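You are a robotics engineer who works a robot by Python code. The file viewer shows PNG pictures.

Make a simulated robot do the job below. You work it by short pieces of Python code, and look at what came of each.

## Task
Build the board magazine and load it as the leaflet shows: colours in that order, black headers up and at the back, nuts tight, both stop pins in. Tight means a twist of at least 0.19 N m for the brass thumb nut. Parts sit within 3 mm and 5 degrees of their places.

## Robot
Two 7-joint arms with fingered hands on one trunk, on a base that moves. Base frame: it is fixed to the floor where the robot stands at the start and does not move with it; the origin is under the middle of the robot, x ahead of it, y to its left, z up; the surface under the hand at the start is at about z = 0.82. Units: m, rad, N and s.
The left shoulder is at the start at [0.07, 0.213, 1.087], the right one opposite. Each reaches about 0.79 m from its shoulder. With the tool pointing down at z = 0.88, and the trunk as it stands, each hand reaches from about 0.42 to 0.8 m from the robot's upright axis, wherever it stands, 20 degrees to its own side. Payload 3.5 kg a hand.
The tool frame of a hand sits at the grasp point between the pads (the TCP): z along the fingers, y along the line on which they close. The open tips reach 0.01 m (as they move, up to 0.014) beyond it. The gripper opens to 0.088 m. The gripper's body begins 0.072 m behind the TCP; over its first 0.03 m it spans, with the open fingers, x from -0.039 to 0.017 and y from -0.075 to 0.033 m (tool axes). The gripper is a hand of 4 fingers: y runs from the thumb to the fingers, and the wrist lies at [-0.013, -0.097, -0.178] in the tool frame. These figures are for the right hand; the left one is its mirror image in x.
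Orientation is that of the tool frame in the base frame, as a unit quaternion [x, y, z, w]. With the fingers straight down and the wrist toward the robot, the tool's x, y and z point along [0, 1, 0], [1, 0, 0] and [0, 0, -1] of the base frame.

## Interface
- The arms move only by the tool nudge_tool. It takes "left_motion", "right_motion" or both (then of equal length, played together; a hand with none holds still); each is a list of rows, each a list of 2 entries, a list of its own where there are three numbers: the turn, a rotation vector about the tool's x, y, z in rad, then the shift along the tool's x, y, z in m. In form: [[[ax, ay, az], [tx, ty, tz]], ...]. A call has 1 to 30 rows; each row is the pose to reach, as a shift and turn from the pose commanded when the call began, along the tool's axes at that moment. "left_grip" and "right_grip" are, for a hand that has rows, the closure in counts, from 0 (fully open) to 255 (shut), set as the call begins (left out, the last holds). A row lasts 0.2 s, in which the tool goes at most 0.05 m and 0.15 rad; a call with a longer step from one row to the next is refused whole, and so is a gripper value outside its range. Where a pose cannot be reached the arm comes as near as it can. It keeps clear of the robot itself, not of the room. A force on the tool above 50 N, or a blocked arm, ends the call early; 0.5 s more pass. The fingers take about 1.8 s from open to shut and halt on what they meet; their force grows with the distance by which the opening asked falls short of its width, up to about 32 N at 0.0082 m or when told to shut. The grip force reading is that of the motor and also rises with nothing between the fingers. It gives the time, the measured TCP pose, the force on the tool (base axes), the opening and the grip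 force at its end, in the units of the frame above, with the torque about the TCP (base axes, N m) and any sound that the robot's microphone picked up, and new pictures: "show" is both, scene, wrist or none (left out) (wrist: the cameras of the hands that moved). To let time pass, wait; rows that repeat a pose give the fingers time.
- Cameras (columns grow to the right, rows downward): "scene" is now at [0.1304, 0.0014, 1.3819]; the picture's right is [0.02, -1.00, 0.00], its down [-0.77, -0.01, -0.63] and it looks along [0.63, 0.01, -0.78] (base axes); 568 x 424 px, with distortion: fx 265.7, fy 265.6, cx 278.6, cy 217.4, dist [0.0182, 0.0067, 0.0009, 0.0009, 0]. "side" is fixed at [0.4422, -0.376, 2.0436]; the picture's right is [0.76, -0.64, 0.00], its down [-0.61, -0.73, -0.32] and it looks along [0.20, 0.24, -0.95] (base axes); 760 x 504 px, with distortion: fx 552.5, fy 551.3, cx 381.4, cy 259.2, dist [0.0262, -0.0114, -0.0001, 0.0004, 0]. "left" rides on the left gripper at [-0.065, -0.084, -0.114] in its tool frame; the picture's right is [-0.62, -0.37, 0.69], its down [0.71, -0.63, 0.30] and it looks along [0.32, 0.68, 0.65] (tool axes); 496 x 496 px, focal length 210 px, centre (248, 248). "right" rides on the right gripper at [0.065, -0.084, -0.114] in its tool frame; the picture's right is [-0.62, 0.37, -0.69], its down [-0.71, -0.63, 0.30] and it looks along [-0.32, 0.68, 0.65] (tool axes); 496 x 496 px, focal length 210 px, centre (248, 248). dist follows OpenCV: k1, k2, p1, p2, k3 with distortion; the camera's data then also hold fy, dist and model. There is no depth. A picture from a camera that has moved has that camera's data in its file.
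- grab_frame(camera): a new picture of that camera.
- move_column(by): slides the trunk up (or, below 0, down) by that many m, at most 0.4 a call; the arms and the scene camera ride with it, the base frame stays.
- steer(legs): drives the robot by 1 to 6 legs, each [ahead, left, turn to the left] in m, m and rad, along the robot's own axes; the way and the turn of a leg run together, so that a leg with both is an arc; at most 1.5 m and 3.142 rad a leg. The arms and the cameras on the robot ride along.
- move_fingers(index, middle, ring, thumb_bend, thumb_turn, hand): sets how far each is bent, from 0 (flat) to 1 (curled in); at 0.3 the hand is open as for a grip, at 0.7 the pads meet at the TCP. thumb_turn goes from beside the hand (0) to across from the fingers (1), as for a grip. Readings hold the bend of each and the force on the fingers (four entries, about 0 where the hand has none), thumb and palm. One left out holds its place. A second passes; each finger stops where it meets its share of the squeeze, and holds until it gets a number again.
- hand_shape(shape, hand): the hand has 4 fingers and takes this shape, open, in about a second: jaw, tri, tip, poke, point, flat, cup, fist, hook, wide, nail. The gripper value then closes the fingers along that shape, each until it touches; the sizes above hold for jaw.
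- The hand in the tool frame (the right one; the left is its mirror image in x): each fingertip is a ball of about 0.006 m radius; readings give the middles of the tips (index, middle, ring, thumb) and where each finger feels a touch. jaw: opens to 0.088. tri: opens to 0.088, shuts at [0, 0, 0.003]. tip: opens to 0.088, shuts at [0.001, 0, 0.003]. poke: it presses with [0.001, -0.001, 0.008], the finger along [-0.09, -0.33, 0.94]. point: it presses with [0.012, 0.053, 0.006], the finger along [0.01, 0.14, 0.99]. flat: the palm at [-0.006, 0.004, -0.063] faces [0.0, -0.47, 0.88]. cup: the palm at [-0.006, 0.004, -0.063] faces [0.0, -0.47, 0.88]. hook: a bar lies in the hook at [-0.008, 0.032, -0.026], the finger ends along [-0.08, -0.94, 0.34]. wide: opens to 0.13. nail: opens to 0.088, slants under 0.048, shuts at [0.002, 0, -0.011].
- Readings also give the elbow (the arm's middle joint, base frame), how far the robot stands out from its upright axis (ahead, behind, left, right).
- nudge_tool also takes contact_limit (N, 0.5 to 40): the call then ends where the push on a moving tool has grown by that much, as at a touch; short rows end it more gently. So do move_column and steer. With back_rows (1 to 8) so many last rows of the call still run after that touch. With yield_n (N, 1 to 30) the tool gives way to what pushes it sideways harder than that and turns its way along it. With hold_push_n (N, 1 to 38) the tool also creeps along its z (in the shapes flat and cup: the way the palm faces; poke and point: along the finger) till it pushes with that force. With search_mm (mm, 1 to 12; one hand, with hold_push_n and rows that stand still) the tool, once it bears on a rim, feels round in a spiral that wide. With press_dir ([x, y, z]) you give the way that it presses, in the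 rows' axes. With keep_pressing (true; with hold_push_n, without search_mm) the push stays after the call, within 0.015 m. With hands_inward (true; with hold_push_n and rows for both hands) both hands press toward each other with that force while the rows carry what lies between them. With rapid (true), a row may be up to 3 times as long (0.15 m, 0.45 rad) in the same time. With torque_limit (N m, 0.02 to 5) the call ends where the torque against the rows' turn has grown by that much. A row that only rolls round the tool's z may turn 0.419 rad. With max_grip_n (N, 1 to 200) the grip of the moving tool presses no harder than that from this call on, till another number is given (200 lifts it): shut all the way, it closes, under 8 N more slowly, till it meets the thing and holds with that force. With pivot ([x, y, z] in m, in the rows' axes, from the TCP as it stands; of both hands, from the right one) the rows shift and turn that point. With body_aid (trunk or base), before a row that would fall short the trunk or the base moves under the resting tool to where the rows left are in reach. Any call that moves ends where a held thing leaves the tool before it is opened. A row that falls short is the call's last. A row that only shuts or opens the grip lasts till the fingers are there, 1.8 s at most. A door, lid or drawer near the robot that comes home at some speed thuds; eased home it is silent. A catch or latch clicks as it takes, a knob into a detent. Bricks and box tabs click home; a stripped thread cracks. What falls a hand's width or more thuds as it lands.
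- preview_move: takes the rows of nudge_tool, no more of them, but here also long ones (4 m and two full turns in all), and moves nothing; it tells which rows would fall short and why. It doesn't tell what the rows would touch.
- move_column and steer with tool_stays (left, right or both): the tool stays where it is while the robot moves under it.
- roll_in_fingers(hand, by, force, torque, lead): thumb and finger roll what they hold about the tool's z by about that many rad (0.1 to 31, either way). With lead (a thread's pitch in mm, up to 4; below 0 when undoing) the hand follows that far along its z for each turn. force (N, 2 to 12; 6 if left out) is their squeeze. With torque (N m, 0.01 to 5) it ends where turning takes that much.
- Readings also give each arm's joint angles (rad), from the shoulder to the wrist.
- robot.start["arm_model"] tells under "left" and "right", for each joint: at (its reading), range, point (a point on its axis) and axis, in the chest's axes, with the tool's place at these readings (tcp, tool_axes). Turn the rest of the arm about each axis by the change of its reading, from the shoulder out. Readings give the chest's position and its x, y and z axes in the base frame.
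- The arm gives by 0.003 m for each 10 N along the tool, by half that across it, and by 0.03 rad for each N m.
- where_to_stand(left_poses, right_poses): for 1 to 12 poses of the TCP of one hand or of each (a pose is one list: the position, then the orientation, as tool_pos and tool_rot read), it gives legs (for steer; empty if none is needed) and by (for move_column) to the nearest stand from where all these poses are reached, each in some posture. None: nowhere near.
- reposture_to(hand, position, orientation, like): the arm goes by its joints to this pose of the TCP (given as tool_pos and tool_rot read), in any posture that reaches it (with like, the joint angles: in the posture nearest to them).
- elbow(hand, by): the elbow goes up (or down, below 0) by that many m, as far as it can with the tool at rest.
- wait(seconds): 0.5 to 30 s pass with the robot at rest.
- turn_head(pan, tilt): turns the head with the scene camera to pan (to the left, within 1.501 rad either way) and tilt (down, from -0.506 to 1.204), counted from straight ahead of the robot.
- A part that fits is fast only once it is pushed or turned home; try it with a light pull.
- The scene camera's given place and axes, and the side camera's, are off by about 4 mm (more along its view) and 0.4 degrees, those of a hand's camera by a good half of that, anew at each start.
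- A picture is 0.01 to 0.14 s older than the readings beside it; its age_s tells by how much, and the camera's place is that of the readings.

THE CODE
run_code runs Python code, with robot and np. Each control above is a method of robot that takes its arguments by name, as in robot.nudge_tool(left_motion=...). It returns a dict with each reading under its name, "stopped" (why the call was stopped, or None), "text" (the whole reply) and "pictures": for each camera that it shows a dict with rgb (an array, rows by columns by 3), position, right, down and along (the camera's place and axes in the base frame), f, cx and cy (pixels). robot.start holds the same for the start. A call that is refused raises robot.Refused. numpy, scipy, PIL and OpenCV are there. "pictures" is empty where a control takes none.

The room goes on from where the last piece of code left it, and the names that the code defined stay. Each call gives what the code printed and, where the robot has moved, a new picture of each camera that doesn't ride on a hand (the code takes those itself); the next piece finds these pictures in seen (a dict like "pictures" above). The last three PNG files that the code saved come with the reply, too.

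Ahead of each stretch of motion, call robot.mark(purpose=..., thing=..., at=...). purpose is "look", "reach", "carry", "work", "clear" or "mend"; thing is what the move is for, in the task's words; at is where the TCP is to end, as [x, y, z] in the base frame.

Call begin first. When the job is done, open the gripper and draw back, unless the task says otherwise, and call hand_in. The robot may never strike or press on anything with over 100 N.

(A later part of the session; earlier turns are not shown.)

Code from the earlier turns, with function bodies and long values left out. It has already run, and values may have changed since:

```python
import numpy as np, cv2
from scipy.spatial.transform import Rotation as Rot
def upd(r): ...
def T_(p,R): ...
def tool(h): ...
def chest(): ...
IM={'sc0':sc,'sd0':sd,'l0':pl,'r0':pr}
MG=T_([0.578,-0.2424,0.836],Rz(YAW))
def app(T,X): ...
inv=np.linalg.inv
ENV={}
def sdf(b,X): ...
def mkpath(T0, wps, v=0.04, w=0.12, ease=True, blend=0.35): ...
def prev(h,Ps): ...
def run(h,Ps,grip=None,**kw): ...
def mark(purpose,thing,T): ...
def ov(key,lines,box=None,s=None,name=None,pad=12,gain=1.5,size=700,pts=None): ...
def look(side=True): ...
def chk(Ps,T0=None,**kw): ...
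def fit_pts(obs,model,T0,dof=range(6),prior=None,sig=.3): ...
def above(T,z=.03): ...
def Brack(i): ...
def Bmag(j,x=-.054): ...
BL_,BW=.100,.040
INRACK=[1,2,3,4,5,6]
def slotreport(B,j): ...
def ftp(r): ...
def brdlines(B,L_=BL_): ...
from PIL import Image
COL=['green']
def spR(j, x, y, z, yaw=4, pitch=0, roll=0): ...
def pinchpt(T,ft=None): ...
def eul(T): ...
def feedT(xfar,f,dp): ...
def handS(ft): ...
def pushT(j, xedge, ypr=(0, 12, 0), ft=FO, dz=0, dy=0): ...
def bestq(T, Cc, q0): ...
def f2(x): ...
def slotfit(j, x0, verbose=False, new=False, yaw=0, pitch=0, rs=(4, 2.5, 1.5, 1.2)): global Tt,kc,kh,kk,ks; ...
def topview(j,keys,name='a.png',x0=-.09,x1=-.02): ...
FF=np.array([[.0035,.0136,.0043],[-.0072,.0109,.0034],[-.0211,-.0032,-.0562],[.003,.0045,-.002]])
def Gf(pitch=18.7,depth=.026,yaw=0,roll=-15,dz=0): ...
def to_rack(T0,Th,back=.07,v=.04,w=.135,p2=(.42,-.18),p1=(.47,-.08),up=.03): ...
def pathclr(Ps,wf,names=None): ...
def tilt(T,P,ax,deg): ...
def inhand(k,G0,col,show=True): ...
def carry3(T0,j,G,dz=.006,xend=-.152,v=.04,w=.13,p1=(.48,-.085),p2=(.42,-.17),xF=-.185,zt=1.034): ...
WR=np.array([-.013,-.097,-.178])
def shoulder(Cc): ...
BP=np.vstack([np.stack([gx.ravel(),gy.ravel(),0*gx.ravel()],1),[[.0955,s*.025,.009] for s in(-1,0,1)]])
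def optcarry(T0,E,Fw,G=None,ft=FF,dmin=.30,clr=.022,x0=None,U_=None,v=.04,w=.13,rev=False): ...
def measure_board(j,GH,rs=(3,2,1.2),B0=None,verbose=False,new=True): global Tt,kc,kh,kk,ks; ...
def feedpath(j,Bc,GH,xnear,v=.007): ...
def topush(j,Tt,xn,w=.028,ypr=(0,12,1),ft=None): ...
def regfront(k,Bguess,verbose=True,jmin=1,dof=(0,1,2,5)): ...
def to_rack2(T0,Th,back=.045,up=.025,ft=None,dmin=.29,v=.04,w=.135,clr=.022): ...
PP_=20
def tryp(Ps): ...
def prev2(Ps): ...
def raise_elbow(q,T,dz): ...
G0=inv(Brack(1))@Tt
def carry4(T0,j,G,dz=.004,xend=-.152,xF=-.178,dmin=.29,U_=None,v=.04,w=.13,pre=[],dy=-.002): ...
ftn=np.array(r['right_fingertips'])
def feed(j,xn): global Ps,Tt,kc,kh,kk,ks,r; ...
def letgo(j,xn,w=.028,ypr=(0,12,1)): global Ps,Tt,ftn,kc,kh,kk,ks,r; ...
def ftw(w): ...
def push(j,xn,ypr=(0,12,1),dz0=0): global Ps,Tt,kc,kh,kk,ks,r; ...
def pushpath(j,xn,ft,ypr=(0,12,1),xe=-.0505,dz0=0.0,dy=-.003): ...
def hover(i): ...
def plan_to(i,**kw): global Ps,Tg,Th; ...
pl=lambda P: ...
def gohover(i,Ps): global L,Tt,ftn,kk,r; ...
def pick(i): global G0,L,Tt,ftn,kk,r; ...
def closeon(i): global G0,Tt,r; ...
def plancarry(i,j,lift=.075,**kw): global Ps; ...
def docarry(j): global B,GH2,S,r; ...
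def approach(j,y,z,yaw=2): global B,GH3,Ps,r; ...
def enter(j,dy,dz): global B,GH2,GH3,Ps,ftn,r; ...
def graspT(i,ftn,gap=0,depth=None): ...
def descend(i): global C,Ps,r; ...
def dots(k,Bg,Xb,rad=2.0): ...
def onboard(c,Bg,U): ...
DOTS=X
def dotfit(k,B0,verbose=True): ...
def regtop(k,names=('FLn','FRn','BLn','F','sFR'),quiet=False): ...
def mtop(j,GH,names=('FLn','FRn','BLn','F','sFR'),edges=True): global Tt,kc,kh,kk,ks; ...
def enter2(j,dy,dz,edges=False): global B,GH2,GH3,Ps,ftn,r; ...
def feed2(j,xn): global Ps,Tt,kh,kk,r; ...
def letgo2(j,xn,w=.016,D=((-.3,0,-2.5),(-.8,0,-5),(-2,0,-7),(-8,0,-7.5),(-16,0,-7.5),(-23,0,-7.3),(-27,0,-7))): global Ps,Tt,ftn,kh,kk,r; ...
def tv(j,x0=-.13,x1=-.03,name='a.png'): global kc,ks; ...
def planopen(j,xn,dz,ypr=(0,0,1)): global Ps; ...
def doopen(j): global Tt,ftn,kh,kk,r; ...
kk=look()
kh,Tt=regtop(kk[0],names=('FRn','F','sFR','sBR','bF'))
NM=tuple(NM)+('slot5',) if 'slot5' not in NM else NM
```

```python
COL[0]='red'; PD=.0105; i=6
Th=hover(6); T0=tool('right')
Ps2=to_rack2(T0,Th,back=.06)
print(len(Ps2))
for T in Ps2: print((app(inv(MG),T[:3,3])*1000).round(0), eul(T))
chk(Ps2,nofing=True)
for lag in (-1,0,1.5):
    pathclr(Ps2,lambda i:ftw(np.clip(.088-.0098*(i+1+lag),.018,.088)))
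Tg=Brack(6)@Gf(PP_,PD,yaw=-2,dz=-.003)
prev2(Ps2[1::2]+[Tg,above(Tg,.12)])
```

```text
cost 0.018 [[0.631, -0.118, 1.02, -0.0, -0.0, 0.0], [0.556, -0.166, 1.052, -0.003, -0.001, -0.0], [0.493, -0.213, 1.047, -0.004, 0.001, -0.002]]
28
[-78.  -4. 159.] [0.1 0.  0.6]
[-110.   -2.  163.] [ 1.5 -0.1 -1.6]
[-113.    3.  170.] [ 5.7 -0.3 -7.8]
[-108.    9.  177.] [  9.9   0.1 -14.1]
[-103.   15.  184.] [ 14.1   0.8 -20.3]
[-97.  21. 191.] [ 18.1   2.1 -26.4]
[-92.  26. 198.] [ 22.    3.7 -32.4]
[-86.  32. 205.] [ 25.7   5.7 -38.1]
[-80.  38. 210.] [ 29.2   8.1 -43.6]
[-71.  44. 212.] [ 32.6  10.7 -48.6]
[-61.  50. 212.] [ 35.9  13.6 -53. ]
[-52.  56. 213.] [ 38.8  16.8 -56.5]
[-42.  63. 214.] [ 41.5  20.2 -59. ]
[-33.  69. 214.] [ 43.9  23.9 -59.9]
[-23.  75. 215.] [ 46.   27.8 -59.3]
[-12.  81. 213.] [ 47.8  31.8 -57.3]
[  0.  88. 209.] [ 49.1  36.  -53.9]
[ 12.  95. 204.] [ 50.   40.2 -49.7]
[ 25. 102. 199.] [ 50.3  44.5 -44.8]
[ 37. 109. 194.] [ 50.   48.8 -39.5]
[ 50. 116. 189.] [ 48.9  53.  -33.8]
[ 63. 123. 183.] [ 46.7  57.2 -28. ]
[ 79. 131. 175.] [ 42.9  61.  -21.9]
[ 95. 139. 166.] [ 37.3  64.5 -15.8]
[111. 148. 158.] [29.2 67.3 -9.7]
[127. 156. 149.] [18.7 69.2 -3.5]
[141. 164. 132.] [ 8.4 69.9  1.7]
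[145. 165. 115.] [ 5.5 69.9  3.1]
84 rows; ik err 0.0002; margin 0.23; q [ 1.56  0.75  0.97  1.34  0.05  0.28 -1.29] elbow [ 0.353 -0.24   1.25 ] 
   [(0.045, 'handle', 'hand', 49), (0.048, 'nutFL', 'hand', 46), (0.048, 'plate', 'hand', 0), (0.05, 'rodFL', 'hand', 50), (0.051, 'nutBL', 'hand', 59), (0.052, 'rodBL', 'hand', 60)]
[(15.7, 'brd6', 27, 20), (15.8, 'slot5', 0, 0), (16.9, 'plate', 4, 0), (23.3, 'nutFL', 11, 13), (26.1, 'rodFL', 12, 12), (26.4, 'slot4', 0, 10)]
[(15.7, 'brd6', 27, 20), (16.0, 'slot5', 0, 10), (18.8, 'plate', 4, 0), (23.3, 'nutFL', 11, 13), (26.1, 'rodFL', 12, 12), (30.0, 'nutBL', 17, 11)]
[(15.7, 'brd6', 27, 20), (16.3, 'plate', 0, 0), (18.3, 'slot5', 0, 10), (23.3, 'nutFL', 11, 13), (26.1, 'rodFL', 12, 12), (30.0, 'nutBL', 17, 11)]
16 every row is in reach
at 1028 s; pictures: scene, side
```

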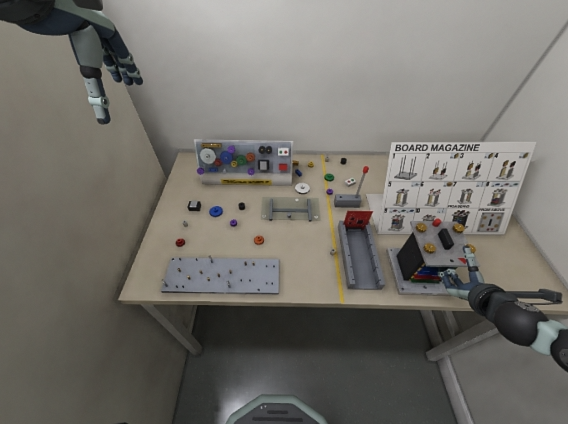

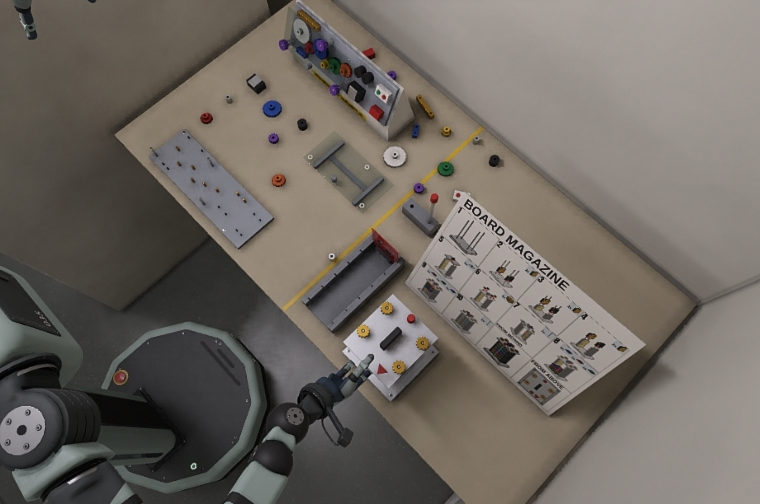

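```python
gohover(6,Ps2)
```

```text
t 1034.7 stopped: None | pos [0.7101, -0.0687, 0.9493] F [-0.1, 0.0, 0.4] M [0.01, 0.03, 0.02] w 0.0174 ff 0.0
  q [1.56, 0.764, 0.976, 1.37, 0.056, 0.293, -1.306] elbow [0.3518, -0.243, 1.2514] chest [0.027, 0.1345, 1.2696] fingers [0.0, 0.0, 0.1, 0.1, 0.1, 0.0]
  extra {"right joints allow a turn about the tool's z of": [2.269, -1.222]}
  err mm [ 0.1248 -0.2051 -2.0591] deg [-0.1096  0.0332  0.0227]
t 1034.7 bend [0.62, 0.62, 0.95, 0.63, 1.0] tips [[0.0069, 0.0146, 0.0026], [-0.0073, 0.0152, 0.0034], [0.0005, -0.0161, 0.0037]] ff [0.0, 0.0, 0.1] w 0.0174 0.0 F [-0.1, 0.0, 0.4]
r258 {'t6': (7, 0.02, 0.09), 'l6': (8, -0.05, 0.06), 'r6': (6, -0.02, 0.1)}
sd [0.34 0.16 0.37 4.84 5.11 3.96]
[[-29.0, -7.0, -7.5], [-29.3, 6.6, -11.7], [-70.2, 27.0, 21.8], [-18.0, 6.7, 18.5]] [-1.5788  0.8055  2.1614]
r258 box (123, 243, 244, 360) s 5
at 1035 s; pictures: scene, side, a.png
```

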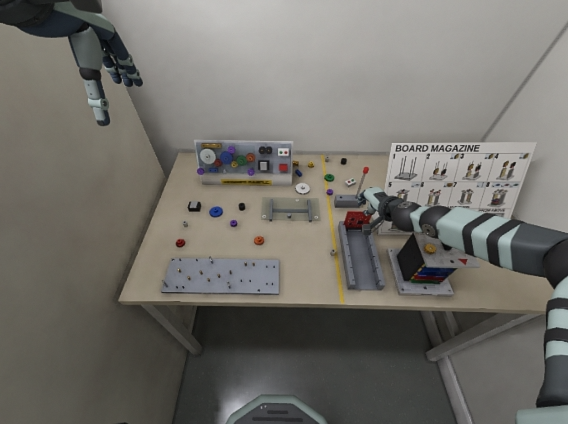

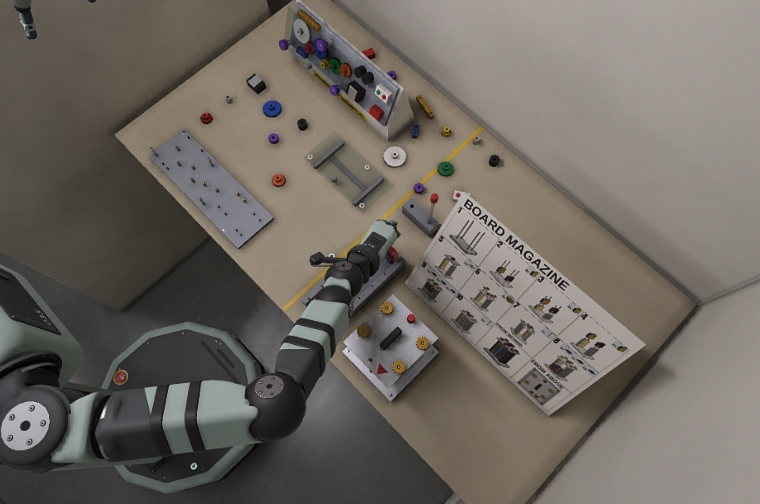

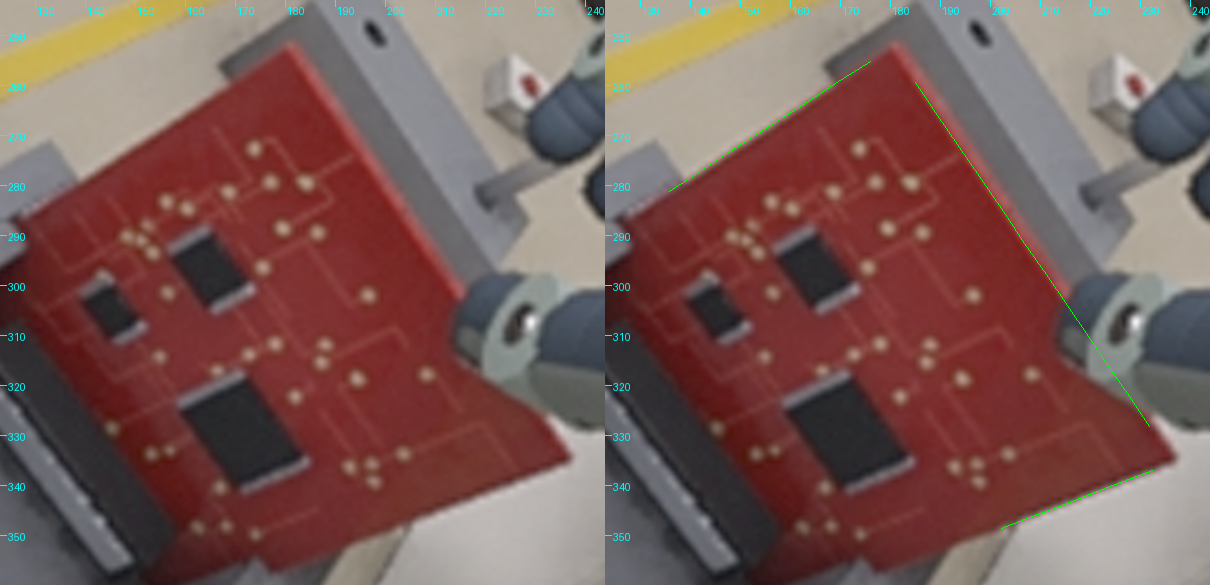

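```python
descend(6)
```

```text
[[-25.2, -6.9, -7.7], [-14.2, 6.8, 18.2]]
[[-17.9, -6.8, -8.2], [-6.8, 7.0, 17.7]]
[[-9.3, -6.6, -8.7], [1.8, 7.2, 17.3]]
[[-0.7, -6.4, -8.6], [10.4, 7.4, 17.4]]
[[6.6, -6.3, -7.6], [17.7, 7.4, 18.4]]
[[10.3, -6.3, -6.7], [21.4, 7.4, 19.3]]
t 1036.7 stopped: None | pos [0.7097, -0.0697, 0.9106] F [-0.8, 0.1, 0.5] M [0.0, 0.03, -0.01] w 0.0174 ff 0.1
  q [1.466, 0.714, 0.948, 1.271, -0.042, 0.276, -1.309] elbow [0.3569, -0.228, 1.2323] chest [0.0273, 0.1347, 1.2696] fingers [0.0, 0.1, 0.1, 0.0, 0.1, 0.0]
  extra {"right joints allow a turn about the tool's z of": [2.094, -1.222]}
  err mm [ 0.2907 -0.2533  0.7252] deg [-0.2136  0.2061 -0.1042]
t 1036.7 bend [0.62, 0.62, 0.95, 0.63, 1.0] tips [[0.0069, 0.0146, 0.0026], [-0.0073, 0.0152, 0.0034], [0.0005, -0.0161, 0.0037]] ff [0.0, 0.1, 0.1] w 0.0174 0.1 F [-0.8, 0.1, 0.5]
None
at 1037 s; pictures: scene, side
```

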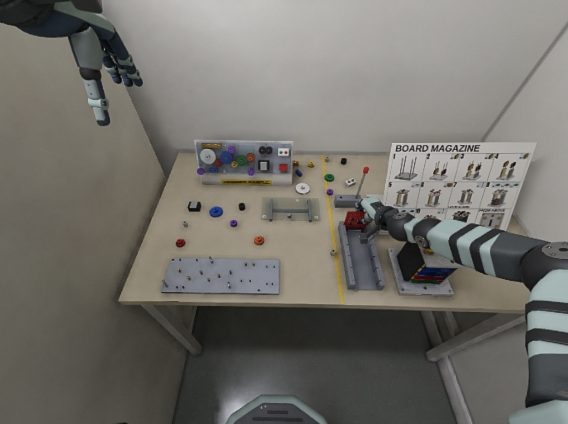

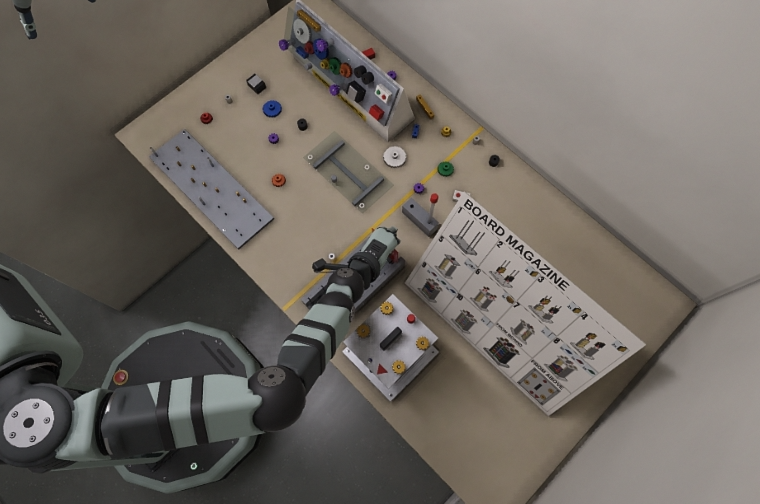

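```python
closeon(6)
```

```text
t 1038.0 bend [0.62, 0.66, 0.95, 0.76, 1.0] tips [[0.0048, 0.0137, 0.0043], [-0.0083, 0.01, 0.0046], [0.0028, 0.0035, -0.0006]] ff [2.5, 2.7, 5.3] w 0.0 5.0 F [0.0, -0.5, -0.1]
[[0.006, 0.0099, 0.0032], [-0.0072, 0.0064, 0.0028], None, [0.0025, 0.0063, 0.0017]]
[[12.1, -4.1, -6.9], [12.9, 9.5, -6.9], [-30.7, 27.8, 22.7], [10.9, 0.5, 3.5]] [ -2.   20.  -14.1]
r259 box (118, 214, 289, 367) s 3
at 1038 s; pictures: scene, side, a.png
```

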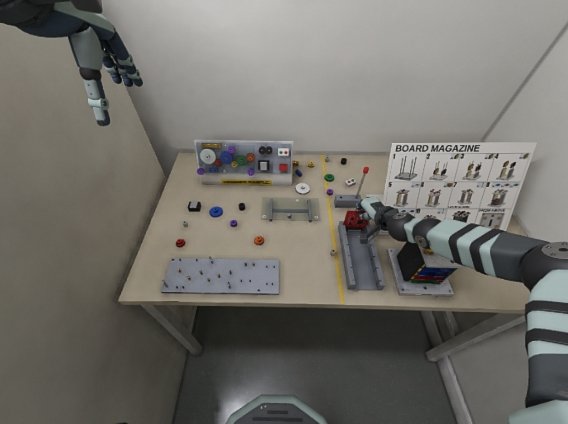

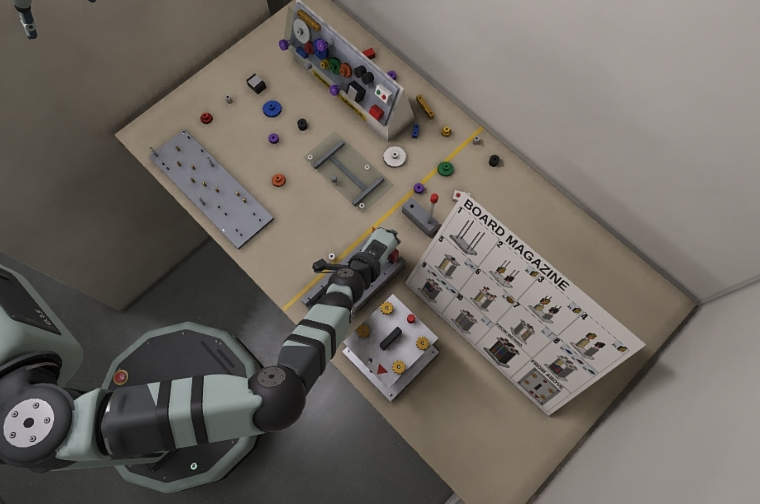

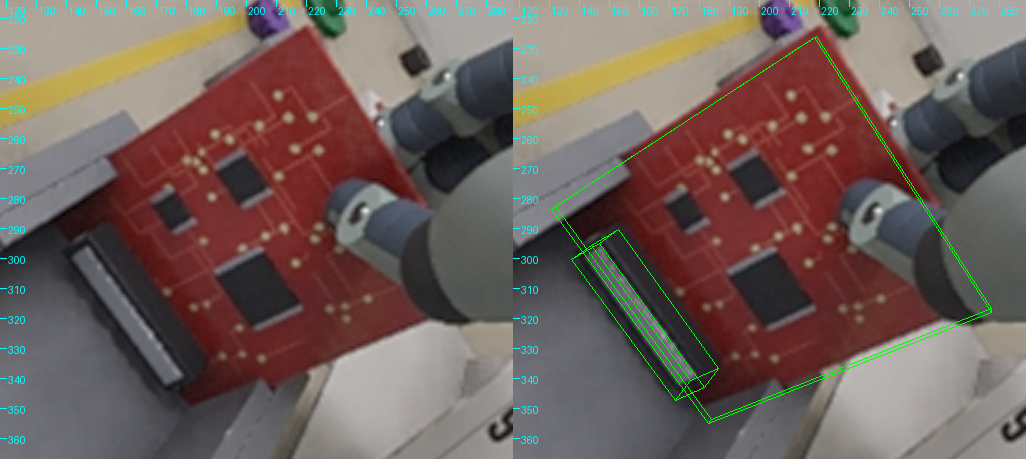

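```python
print(BP.round(4).tolist())
rr=robot.grab_frame(camera='right'); print([k for k in rr.keys()]); print(rr.get('right_finger_forces'), rr.get('right_grip_force'))
```

```text
[[0.0, -0.04, 0.0], [0.02, -0.04, 0.0], [0.04, -0.04, 0.0], [0.06, -0.04, 0.0], [0.08, -0.04, 0.0], [0.1, -0.04, 0.0], [0.0, -0.024, 0.0], [0.02, -0.024, 0.0], [0.04, -0.024, 0.0], [0.06, -0.024, 0.0], [0.08, -0.024, 0.0], [0.1, -0.024, 0.0], [0.0, -0.008, 0.0], [0.02, -0.008, 0.0], [0.04, -0.008, 0.0], [0.06, -0.008, 0.0], [0.08, -0.008, 0.0], [0.1, -0.008, 0.0], [0.0, 0.008, 0.0], [0.02, 0.008, 0.0], [0.04, 0.008, 0.0], [0.06, 0.008, 0.0], [0.08, 0.008, 0.0], [0.1, 0.008, 0.0], [0.0, 0.024, 0.0], [0.02, 0.024, 0.0], [0.04, 0.024, 0.0], [0.06, 0.024, 0.0], [0.08, 0.024, 0.0], [0.1, 0.024, 0.0], [0.0, 0.04, 0.0], [0.02, 0.04, 0.0], [0.04, 0.04, 0.0], [0.06, 0.04, 0.0], [0.08, 0.04, 0.0], [0.1, 0.04, 0.0], [0.0955, -0.025, 0.009], [0.0955, 0.0, 0.009], [0.0955, 0.025, 0.009]]
['stopped', 'text', 'taken', 'pictures']
None None
at 1038 s; pictures: none, as the robot has not moved
```

```python
sh_=shoulder(chest()); print(sh_)
for j in (5,6):
    for x in (-.153,-.165,-.172,-.178,-.185,-.19):
        for yaw in (0,6,12):
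            E=Bmag(j,x)@T_([0,-.002,0],np.eye(3))@T_([BL_,0,0],Rot.from_euler('Z',yaw,degrees=True).as_matrix())@T_([-BL_,0,0],np.eye(3))@G0
            print(j,x,yaw,round(np.linalg.norm(app(E,WR)-sh_),4),end=' | ')
        print()
```

```text
[ 0.11   -0.073   1.2693]
5 -0.153 0 0.2965 | 5 -0.153 6 0.3078 | 5 -0.153 12 0.322 | 
5 -0.165 0 0.2894 | 5 -0.165 6 0.3011 | 5 -0.165 12 0.3157 | 
5 -0.172 0 0.2854 | 5 -0.172 6 0.2974 | 5 -0.172 12 0.3121 | 
5 -0.178 0 0.2821 | 5 -0.178 6 0.2943 | 5 -0.178 12 0.3092 | 
5 -0.185 0 0.2784 | 5 -0.185 6 0.2908 | 5 -0.185 12 0.3059 | 
5 -0.19 0 0.2758 | 5 -0.19 6 0.2884 | 5 -0.19 12 0.3036 | 
6 -0.153 0 0.2831 | 6 -0.153 6 0.2949 | 6 -0.153 12 0.3097 | 
6 -0.165 0 0.2757 | 6 -0.165 6 0.288 | 6 -0.165 12 0.3031 | 
6 -0.172 0 0.2715 | 6 -0.172 6 0.2841 | 6 -0.172 12 0.2995 | 
6 -0.178 0 0.268 | 6 -0.178 6 0.2808 | 6 -0.178 12 0.2964 | 
6 -0.185 0 0.2641 | 6 -0.185 6 0.2772 | 6 -0.185 12 0.293 | 
6 -0.19 0 0.2614 | 6 -0.19 6 0.2746 | 6 -0.19 12 0.2906 | 
at 1038 s; pictures: none, as the robot has not moved
```

```python
def Byaw(j,x,yaw,dy=-.002,dz=0): return Bmag(j,x)@T_([0,dy,dz],np.eye(3))@T_([BL_,0,0],Rot.from_euler('Z',yaw,degrees=True).as_matrix())@T_([-BL_,0,0],np.eye(3))
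ENV.pop('brd6',None); INRACK.clear()
T0=tool('right'); Pl=[above(T0,l/1000) for l in(3,10,22,39)]
U_=above(T0,.075); E=Byaw(6,-.177,7,dz=.001)@G0; F_=Byaw(6,-.192,15,dy=.0,dz=.002)@G0
Wc=optcarry(Pl[-1],E,F_,G0,dmin=.283,U_=U_)
Ps=Pl+mkpath(Pl[-1],[U_]+Wc+[F_,E],v=.04,w=.141)
print(len(Ps),max(Rot.from_matrix(a[:3,:3].T@b[:3,:3]).magnitude() for a,b in zip(Ps[:-1],Ps[1:])))
chk(Ps[4:],T0=Ps[3],held=app(inv(G0),BP),w=.002,nofing=True); pathclr(Ps,lambda i:FF)
for T in Ps:
    X=app(T@inv(G0),BP); dd=sorted([(round(float(sdf(b,X).min())*1000),n) for n,b in ENV.items()])[:2]
    print((app(inv(MG),T[:3,3])*1000).round(0), eul(T), round(np.linalg.norm(app(T,WR)-sh_),3), dd)
if len(Ps)<=30: prev('right',Ps)
```

```text
cost 0.0487 [[0.512, -0.1, 0.972, -0.018, -0.002, -0.013], [0.401, -0.163, 0.935, 0.012, -0.01, 0.008], [0.363, -0.225, 0.931, 0.006, -0.021, 0.016]]
29 0.13846293011347785
75 rows; ik err 0.0002; margin 0.18; q [1.16 1.89 1.39 2.33 0.45 0.54 1.42] elbow [ 0.07  -0.366  1.291] 
   [(0.006, 'plate*', 'held', 74), (0.012, 'rack*', 'held', 0), (0.03, 'stackR*', 'held', 74), (0.031, 'slot5*', 'held', 74), (0.034, 'nutFR*', 'held', 74), (0.037, 'leaflet*', 'held', 0)]
[(23.6, 'plate', 11, 31), (36.5, 'nutFL', 10, 31), (50.3, 'nutBL', 8, 31), (52.3, 'rack', 0, 0), (85.4, 'slot5', 14, 5), (118.0, 'slot4', 17, 0)]
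[144. 164.  77.] [ 4.9 70.   3.3] 0.51 [(-9, 'rack'), (6, 'table')]
[144. 164.  84.] [ 4.9 70.   3.3] 0.507 [(-12, 'rack'), (13, 'table')]
[144. 164.  96.] [ 4.9 70.   3.3] 0.502 [(-10, 'rack'), (25, 'table')]
[144. 164. 113.] [ 4.9 70.   3.3] 0.496 [(7, 'rack'), (36, 'leaflet')]
[140. 164. 130.] [ 5.5 70.   2.9] 0.485 [(23, 'rack'), (39, 'leaflet')]
[112. 162. 145.] [ 8.9 69.5  0.2] 0.452 [(37, 'rack'), (61, 'leaflet')]
[ 73. 159. 144.] [13.2 68.7 -3.6] 0.414 [(34, 'rack'), (60, 'plate')]
[ 34. 156. 141.] [16.8 67.5 -7.5] 0.377 [(30, 'rack'), (56, 'plate')]
[ -5. 152. 139.] [ 19.9  66.2 -11.4] 0.343 [(26, 'rack'), (53, 'plate')]
[-44. 148. 135.] [ 23.5  64.3 -16.1] 0.312 [(22, 'rack'), (50, 'plate')]
[-72. 140. 130.] [ 29.3  61.3 -22.1] 0.296 [(17, 'rack'), (49, 'plate')]
[-92. 131. 124.] [ 34.5  57.5 -28.5] 0.289 [(25, 'rack'), (47, 'table')]
[-112.  122.  117.] [ 38.   53.2 -34.7] 0.285 [(35, 'rack'), (43, 'table')]
[-131.  113.  111.] [ 40.1  48.7 -40.5] 0.283 [(45, 'table'), (46, 'rack')]
[-151.  103.  105.] [ 41.1  44.  -45.9] 0.283 [(52, 'table'), (57, 'rack')]
[-167.   94.  100.] [ 41.   39.6 -50.3] 0.285 [(62, 'table'), (67, 'rack')]
[-178.   84.   98.] [ 39.9  35.7 -53.2] 0.287 [(69, 'table'), (74, 'rack')]
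[-186.   73.   97.] [ 38.2  32.2 -54.6] 0.288 [(75, 'table'), (76, 'plate')]
[-194.   62.   96.] [ 36.1  28.9 -54.5] 0.289 [(74, 'plate'), (81, 'table')]
[-201.   52.   96.] [ 33.7  25.8 -53. ] 0.29 [(70, 'plate'), (85, 'slot5')]
[-208.   41.   96.] [ 31.1  23.1 -50.2] 0.291 [(62, 'plate'), (76, 'slot5')]
[-209.   31.   99.] [ 28.3  21.1 -45.9] 0.29 [(55, 'plate'), (66, 'slot5')]
[-204.   22.  106.] [ 25.5  20.1 -40.6] 0.287 [(46, 'plate'), (56, 'slot5')]
[-198.   13.  113.] [ 22.7  19.6 -34.9] 0.285 [(36, 'plate'), (50, 'slot5')]
[-192.    4.  121.] [ 19.9  19.3 -29. ] 0.285 [(28, 'plate'), (45, 'slot5')]
[-186.   -5.  129.] [ 17.   19.4 -22.9] 0.288 [(21, 'plate'), (41, 'slot5')]
[-179.  -13.  136.] [ 13.4  19.7 -17.3] 0.291 [(15, 'plate'), (38, 'slot5')]
[-170.  -12.  139.] [  8.4  19.9 -14.5] 0.287 [(11, 'plate'), (34, 'slot5')]
[-164.   -9.  139.] [  5.   20.  -14.1] 0.283 [(6, 'plate'), (30, 'stackR')]
every row is in reach
at 1038 s; pictures: scene, side
```

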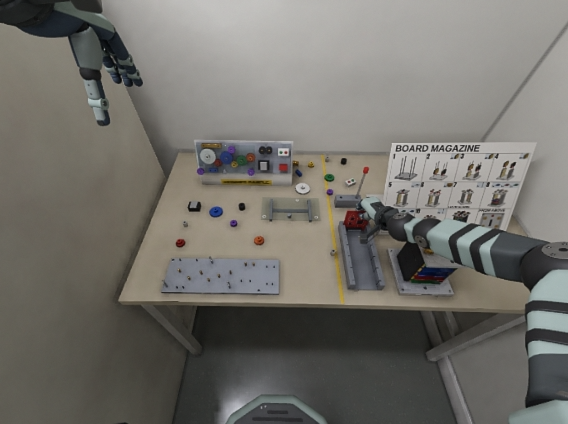

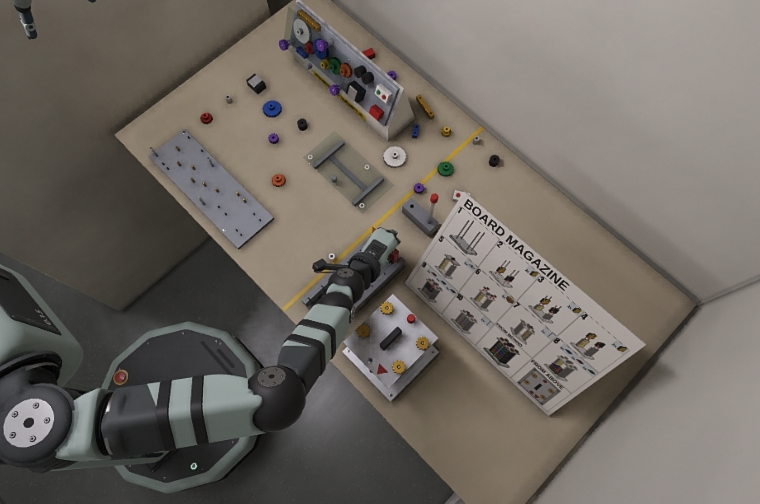

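```python
rr=robot.preview_move(right_motion=[[[0,0,0],[0,0,-.002]]]); print(rr['text'][:1500])
```

```text
every row is in reach
right fingertips at the last pose, as now bent (base frame): [[0.72, -0.059, 0.914], [0.721, -0.074, 0.913], [0.693, -0.093, 0.956], [0.709, -0.065, 0.915]]
at 1038 s; pictures: scene, side
```

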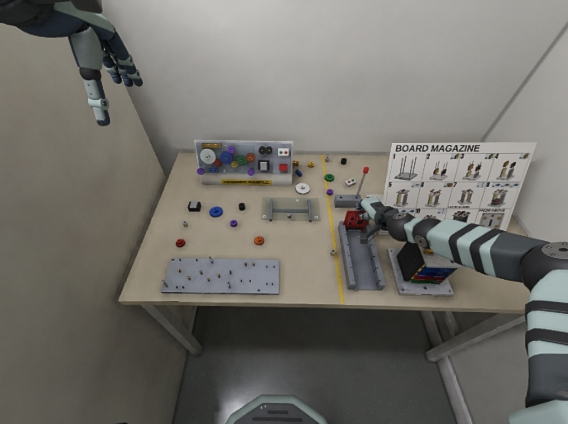

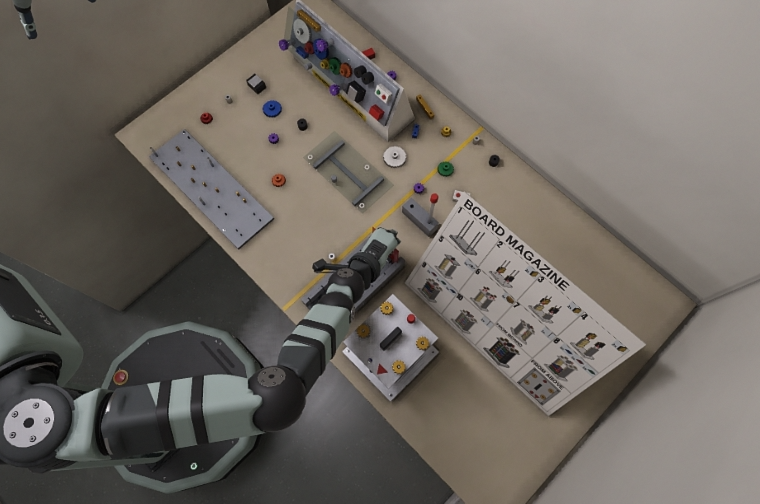

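```python
r=upd(robot.wait(seconds=.5)); ftp(r); print(r.get('right_touch')); print((app(G0,np.array(r['right_fingertips']))*1000).round(1).tolist())
```

```text
t 1038.5 bend [0.63, 0.66, 0.95, 0.76, 1.0] tips [[0.0046, 0.0133, 0.0042], [-0.0083, 0.01, 0.0046], [0.0017, 0.0026, -0.0008]] ff [3.8, 2.9, 7.0] w 0.0 6.7 F [-0.5, -0.2, -0.4]
[[0.0046, 0.0108, 0.0023], [-0.008, 0.0067, 0.003], None, [0.0014, 0.0071, 0.0014]]
[[12.1, -3.8, -6.6], [12.9, 9.5, -6.9], [-30.7, 27.8, 22.7], [10.9, 1.8, 4.1]]
at 1038 s; pictures: scene, side
```

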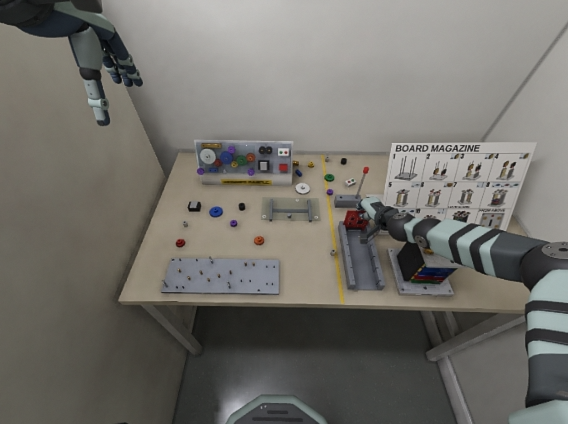

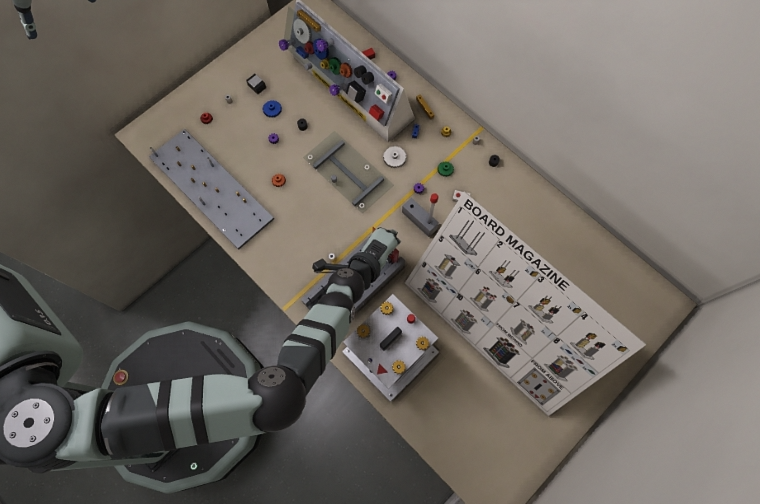

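```python
mark('carry','red board',Ps[-1]); r=run('right',Ps); ftp(r); print(r.get('right_touch')); S=Bmag(6,0)
kk=look(); kh,Tt=regtop(kk[0])
GH=T_([.014,0,0],np.eye(3))@T_([0,0,0],Rot.from_euler('YX',[-3,-3],degrees=True).as_matrix())@T_([-.014,0,0],np.eye(3))@G0
ov(kh,brdlines(Tt@inv(GH)),name='a.png',size=800,pts=app(Tt@inv(GH),DOTS))
Image.fromarray(IM[kk[0]]['rgb']).resize((992,992),Image.LANCZOS).save('b.png')
```

```text
t 1045.4 stopped: None | pos [0.4139, -0.2645, 0.9726] F [0.2, -0.2, 0.1] M [0.0, 0.02, 0.01] w 0.0 ff 8.9
  q [1.185, 1.895, 1.361, 2.335, 0.431, 0.539, 1.412] elbow [0.0634, -0.3651, 1.2886] chest [0.0255, 0.1338, 1.2691] fingers [5.1, 4.0, 0.0, 0.0, 8.8, 0.0]
  extra {'right_touch': [[0.0076, 0.0097, 0.0018], [-0.0072, 0.0053, 0.0015], None, [0.0005, 0.0072, -0.0003]], "right joints allow a turn about the tool's z of": [2.618, -0.349]}
  err mm [-0.7568  0.5955 -2.4326] deg [ 0.4252 -0.298  -0.1351]
t 1045.4 bend [0.63, 0.67, 0.95, 0.75, 1.0] tips [[0.006, 0.0141, 0.0034], [-0.0087, 0.008, 0.0043], [0.0031, 0.0038, -0.0025]] ff [5.1, 4.0, 8.8] w 0.0 8.9 F [0.2, -0.2, 0.1]
[[0.0076, 0.0097, 0.0018], [-0.0072, 0.0053, 0.0015], None, [0.0005, 0.0072, -0.0003]]
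res px {'r260FLn': (0.2, -0.2), 'r260FRn': (-0.0, 0.1), 'r260BLn': (-0.1, -0.0), 'r260F': (-0.2, 0.1), 'r260sFR': (0.4, -0.0)} sd [0.53 0.2  0.27 1.96 2.67 2.48]
pos mm [ 0.77 -1.08  0.13] rot deg [-0.01 -0.13  0.07]
r260c box (124, 213, 289, 365) s 4
at 1045 s; pictures: scene, side, a.png, b.png
```

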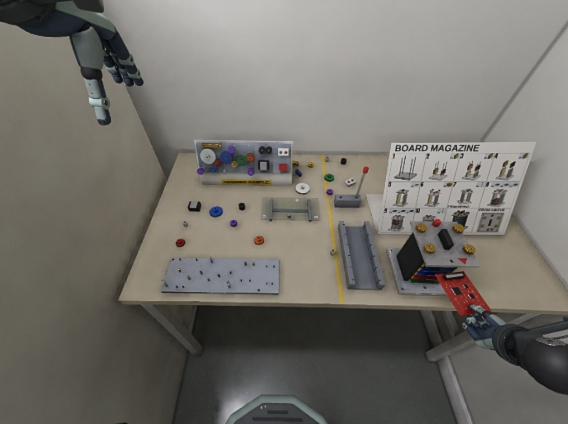

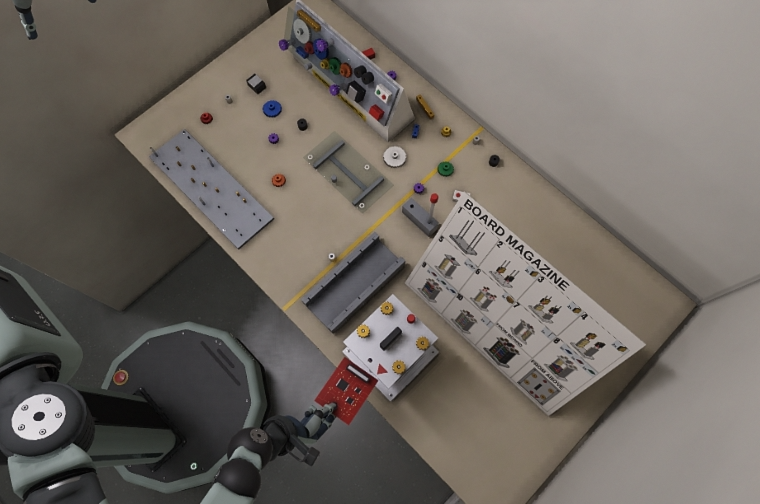

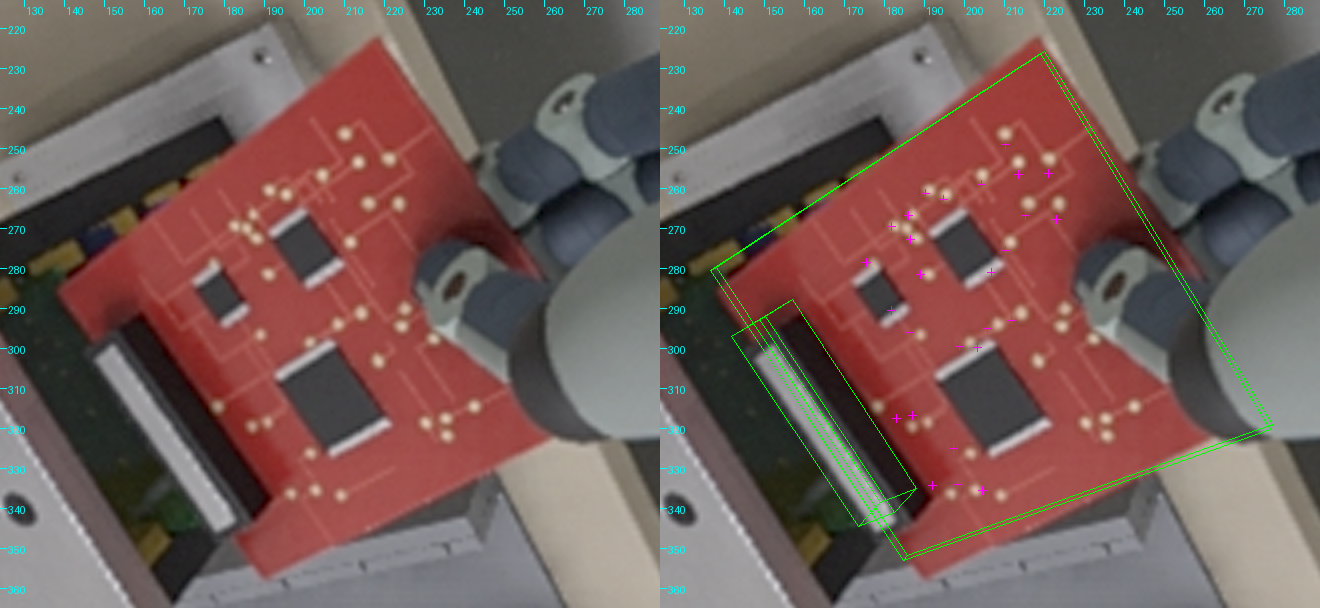

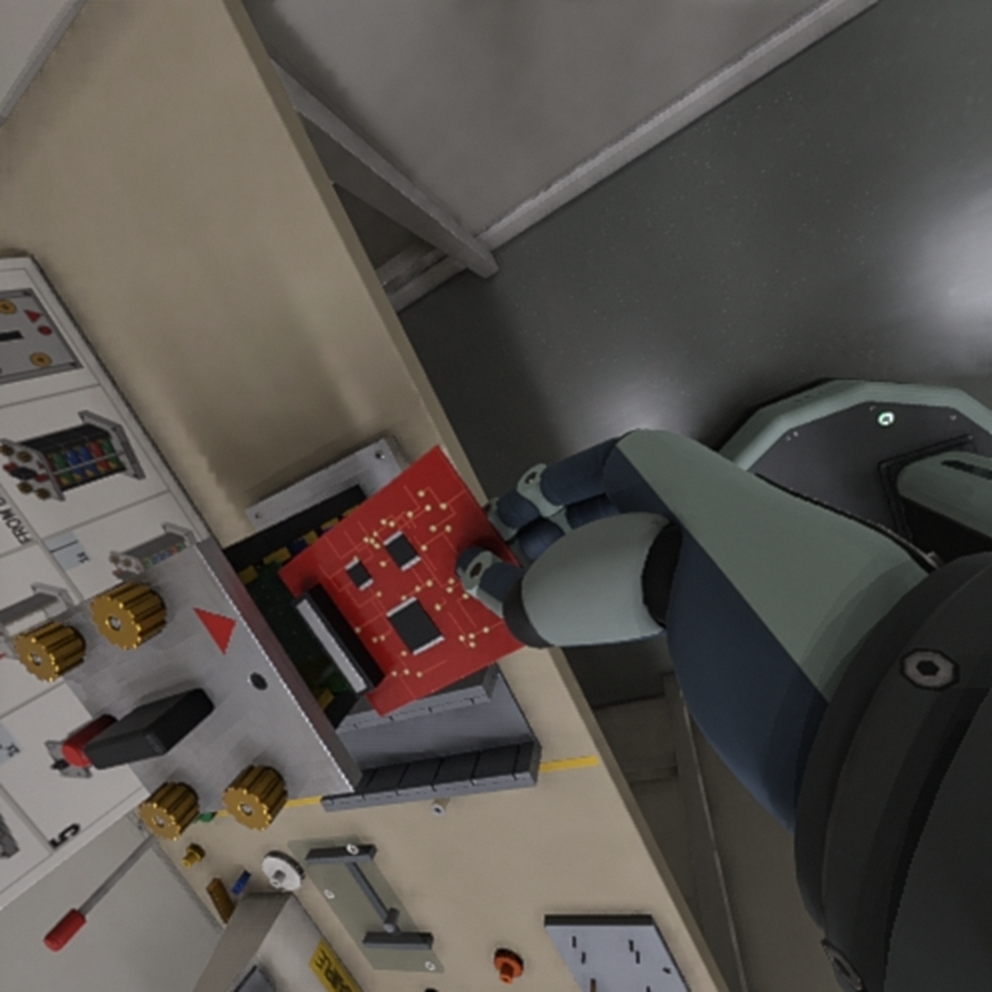

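```python
mdl={'nR':[0,-BW,.0008],'fR':[BL_,-BW,.0008],'fL':[BL_,BW,.0008],'d1':None}
obs={(kh,'nR'):np.array([218.7,222.2]),(kh,'fR'):np.array([138.5,285.5]),(kh,'fL'):np.array([190.3,358.3])}
B0=fit_pts(obs,mdl,Tt@inv(GH),prior=[.004,.004,.003,.1,.1,.1])
slotreport(B0,6)
B1=dotfit(kh,B0); slotreport(B1,6)
GH=inv(B1)@Tt
B,GH2=mtop(6,GH)
print(eul(MG@GH2),(app(GH2,np.array(r['right_fingertips']))*1000).round(1).tolist())
```

```text
res px {'r260cnR': (-0.0, 0.0), 'r260cfR': (-0.0, -0.0), 'r260cfL': (0.0, -0.0)} sd [ 0.79  0.32  1.72  6.66 12.39  4.49]
far L [-89.9  42.4   2. ] far R [-74.6 -35.9  -4.7] near L [-188.    23.2    3.1] near R [-172.8  -55.1   -3.6] roll,pitch,yaw deg [ 4.74  1.07 11.04]
dots 25 median res px 0.08665394165200269
far L [-88.9  42.3   0.7] far R [-73.4 -35.9  -6.3] near L [-186.9   22.7    2.3] near R [-171.4  -55.5   -4.6] roll,pitch,yaw deg [ 4.88  1.44 11.29]
res px {'r261FLn': (0.2, -0.2), 'r261FRn': (-0.0, 0.1), 'r261BLn': (-0.1, 0.0), 'r261F': (-0.2, 0.1), 'r261sFR': (0.4, -0.0)} sd [0.53 0.19 0.27 1.95 2.62 2.39]
pos mm [ 0.78 -1.1   0.13] rot deg [-0.02 -0.12  0.05]
dots 25 median res px 0.07868878790121414
far L [-88.9  42.3   0.7] far R [-73.4 -35.9  -6.2] near L [-187.    22.6    2.3] near R [-171.4  -55.5   -4.6] roll,pitch,yaw deg [ 4.86  1.42 11.3 ]
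far L [-89.4  41.7   1.5] far R [-74.3 -36.5  -5.9] near L [-187.5   22.5    4.6] near R [-172.4  -55.7   -2.9] roll,pitch,yaw deg [ 5.18  2.25 10.99]
change in hand: pos mm [-0.43  0.08  0.99] rot deg [ 0.18  0.38 -0.18]
[ -7.8  17.7 -18.8] [[14.2, -3.6, -6.6], [17.4, 12.0, -6.1], [-25.9, 34.8, 18.6], [12.1, 3.0, 3.5]]
at 1045 s; pictures: a.png
```

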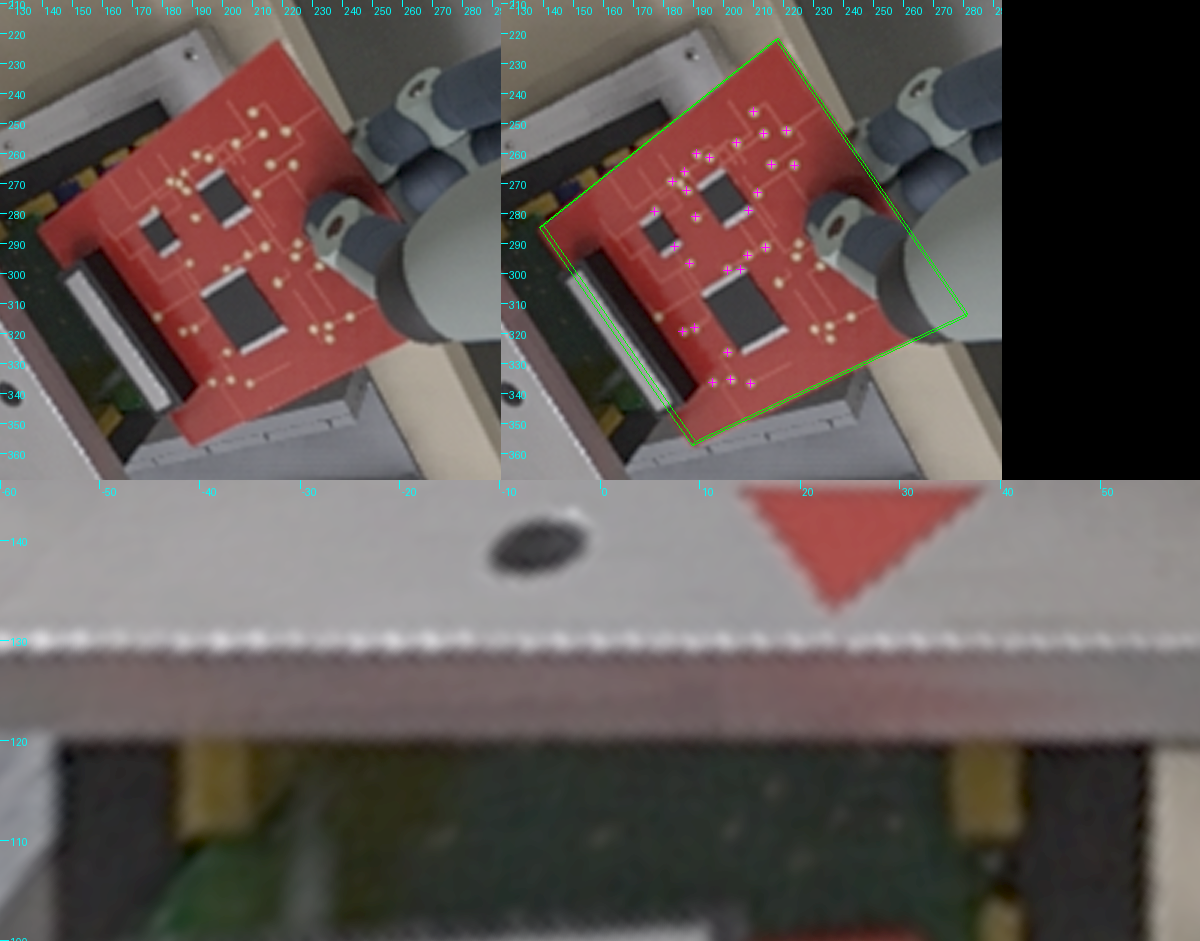

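```python
HD=np.array([[x,y,.0088] for x in(.0836,.0955) for y in(-.025,.025)])
W=[spR(6,-69,-38.5,-3.5,7.5,1.3,1.5)@GH2, spR(6,-44.5,-40.3,-1.6,3,1,0)@GH2]
Cq=tool('right')@inv(Tt)
Wp=mkpath(Tt,W,v=.0045,w=.028); Ps=[Cq@T for T in Wp]
for T,P in zip(Wp,Ps):
    E=inv(Bmag(6,0))@T@inv(GH2); h=app(E,HD)*1000; c=app(E,[[BL_,BW,0],[BL_,-BW,0]])*1000
    print('hdr x',h[:,0].max().round(1),'z',h[:,2].max().round(1),'corners',c.round(1).tolist(),round(np.linalg.norm(app(P,WR)-sh_),3))
pathclr(Wp,lambda i:FF); chk(Ps,nofing=True); prev('right',Ps)
```

```text
hdr x -80.0 z 8.7 corners [[-87.9, 41.8, 0.8], [-73.2, -36.5, -5.8]] 0.283
hdr x -78.6 z 8.3 corners [[-85.4, 41.6, 0.1], [-71.9, -37.1, -5.1]] 0.281
hdr x -76.8 z 7.8 corners [[-82.4, 41.2, -0.6], [-70.4, -37.8, -4.4]] 0.279
hdr x -74.2 z 7.5 corners [[-78.4, 40.8, -1.3], [-68.0, -38.5, -3.6]] 0.277
hdr x -70.3 z 7.4 corners [[-73.6, 40.6, -1.4], [-64.3, -38.9, -3.2]] 0.278
hdr x -66.4 z 7.4 corners [[-68.9, 40.4, -1.5], [-60.6, -39.1, -2.9]] 0.279
hdr x -62.5 z 7.4 corners [[-64.1, 40.2, -1.5], [-56.8, -39.4, -2.6]] 0.28
hdr x -58.6 z 7.4 corners [[-59.4, 40.0, -1.6], [-53.1, -39.7, -2.3]] 0.281
hdr x -54.7 z 7.5 corners [[-54.8, 39.9, -1.6], [-49.3, -40.0, -2.0]] 0.283
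hdr x -51.4 z 7.5 corners [[-50.8, 39.7, -1.6], [-46.2, -40.2, -1.7]] 0.284
hdr x -49.6 z 7.5 corners [[-48.7, 39.6, -1.6], [-44.5, -40.3, -1.6]] 0.285
[(54.9, 'plate', 10, 20), (73.6, 'slot5', 10, 0)]
33 rows; ik err 0.0001; margin 0.16; q [1.22 1.65 1.42 2.32 0.68 0.83 1.76] elbow [ 0.132 -0.369  1.263] 
   [(0.096, 'plate', 'hand', 31), (0.123, 'nutFL', 'hand', 32), (0.129, 'nutFR', 'hand', 32), (0.129, 'stackL', 'hand', 32), (0.13, 'slot5', 'hand', 32), (0.16, 'stackR', 'hand', 8)]
every row is in reach
at 1045 s; pictures: scene, side
```

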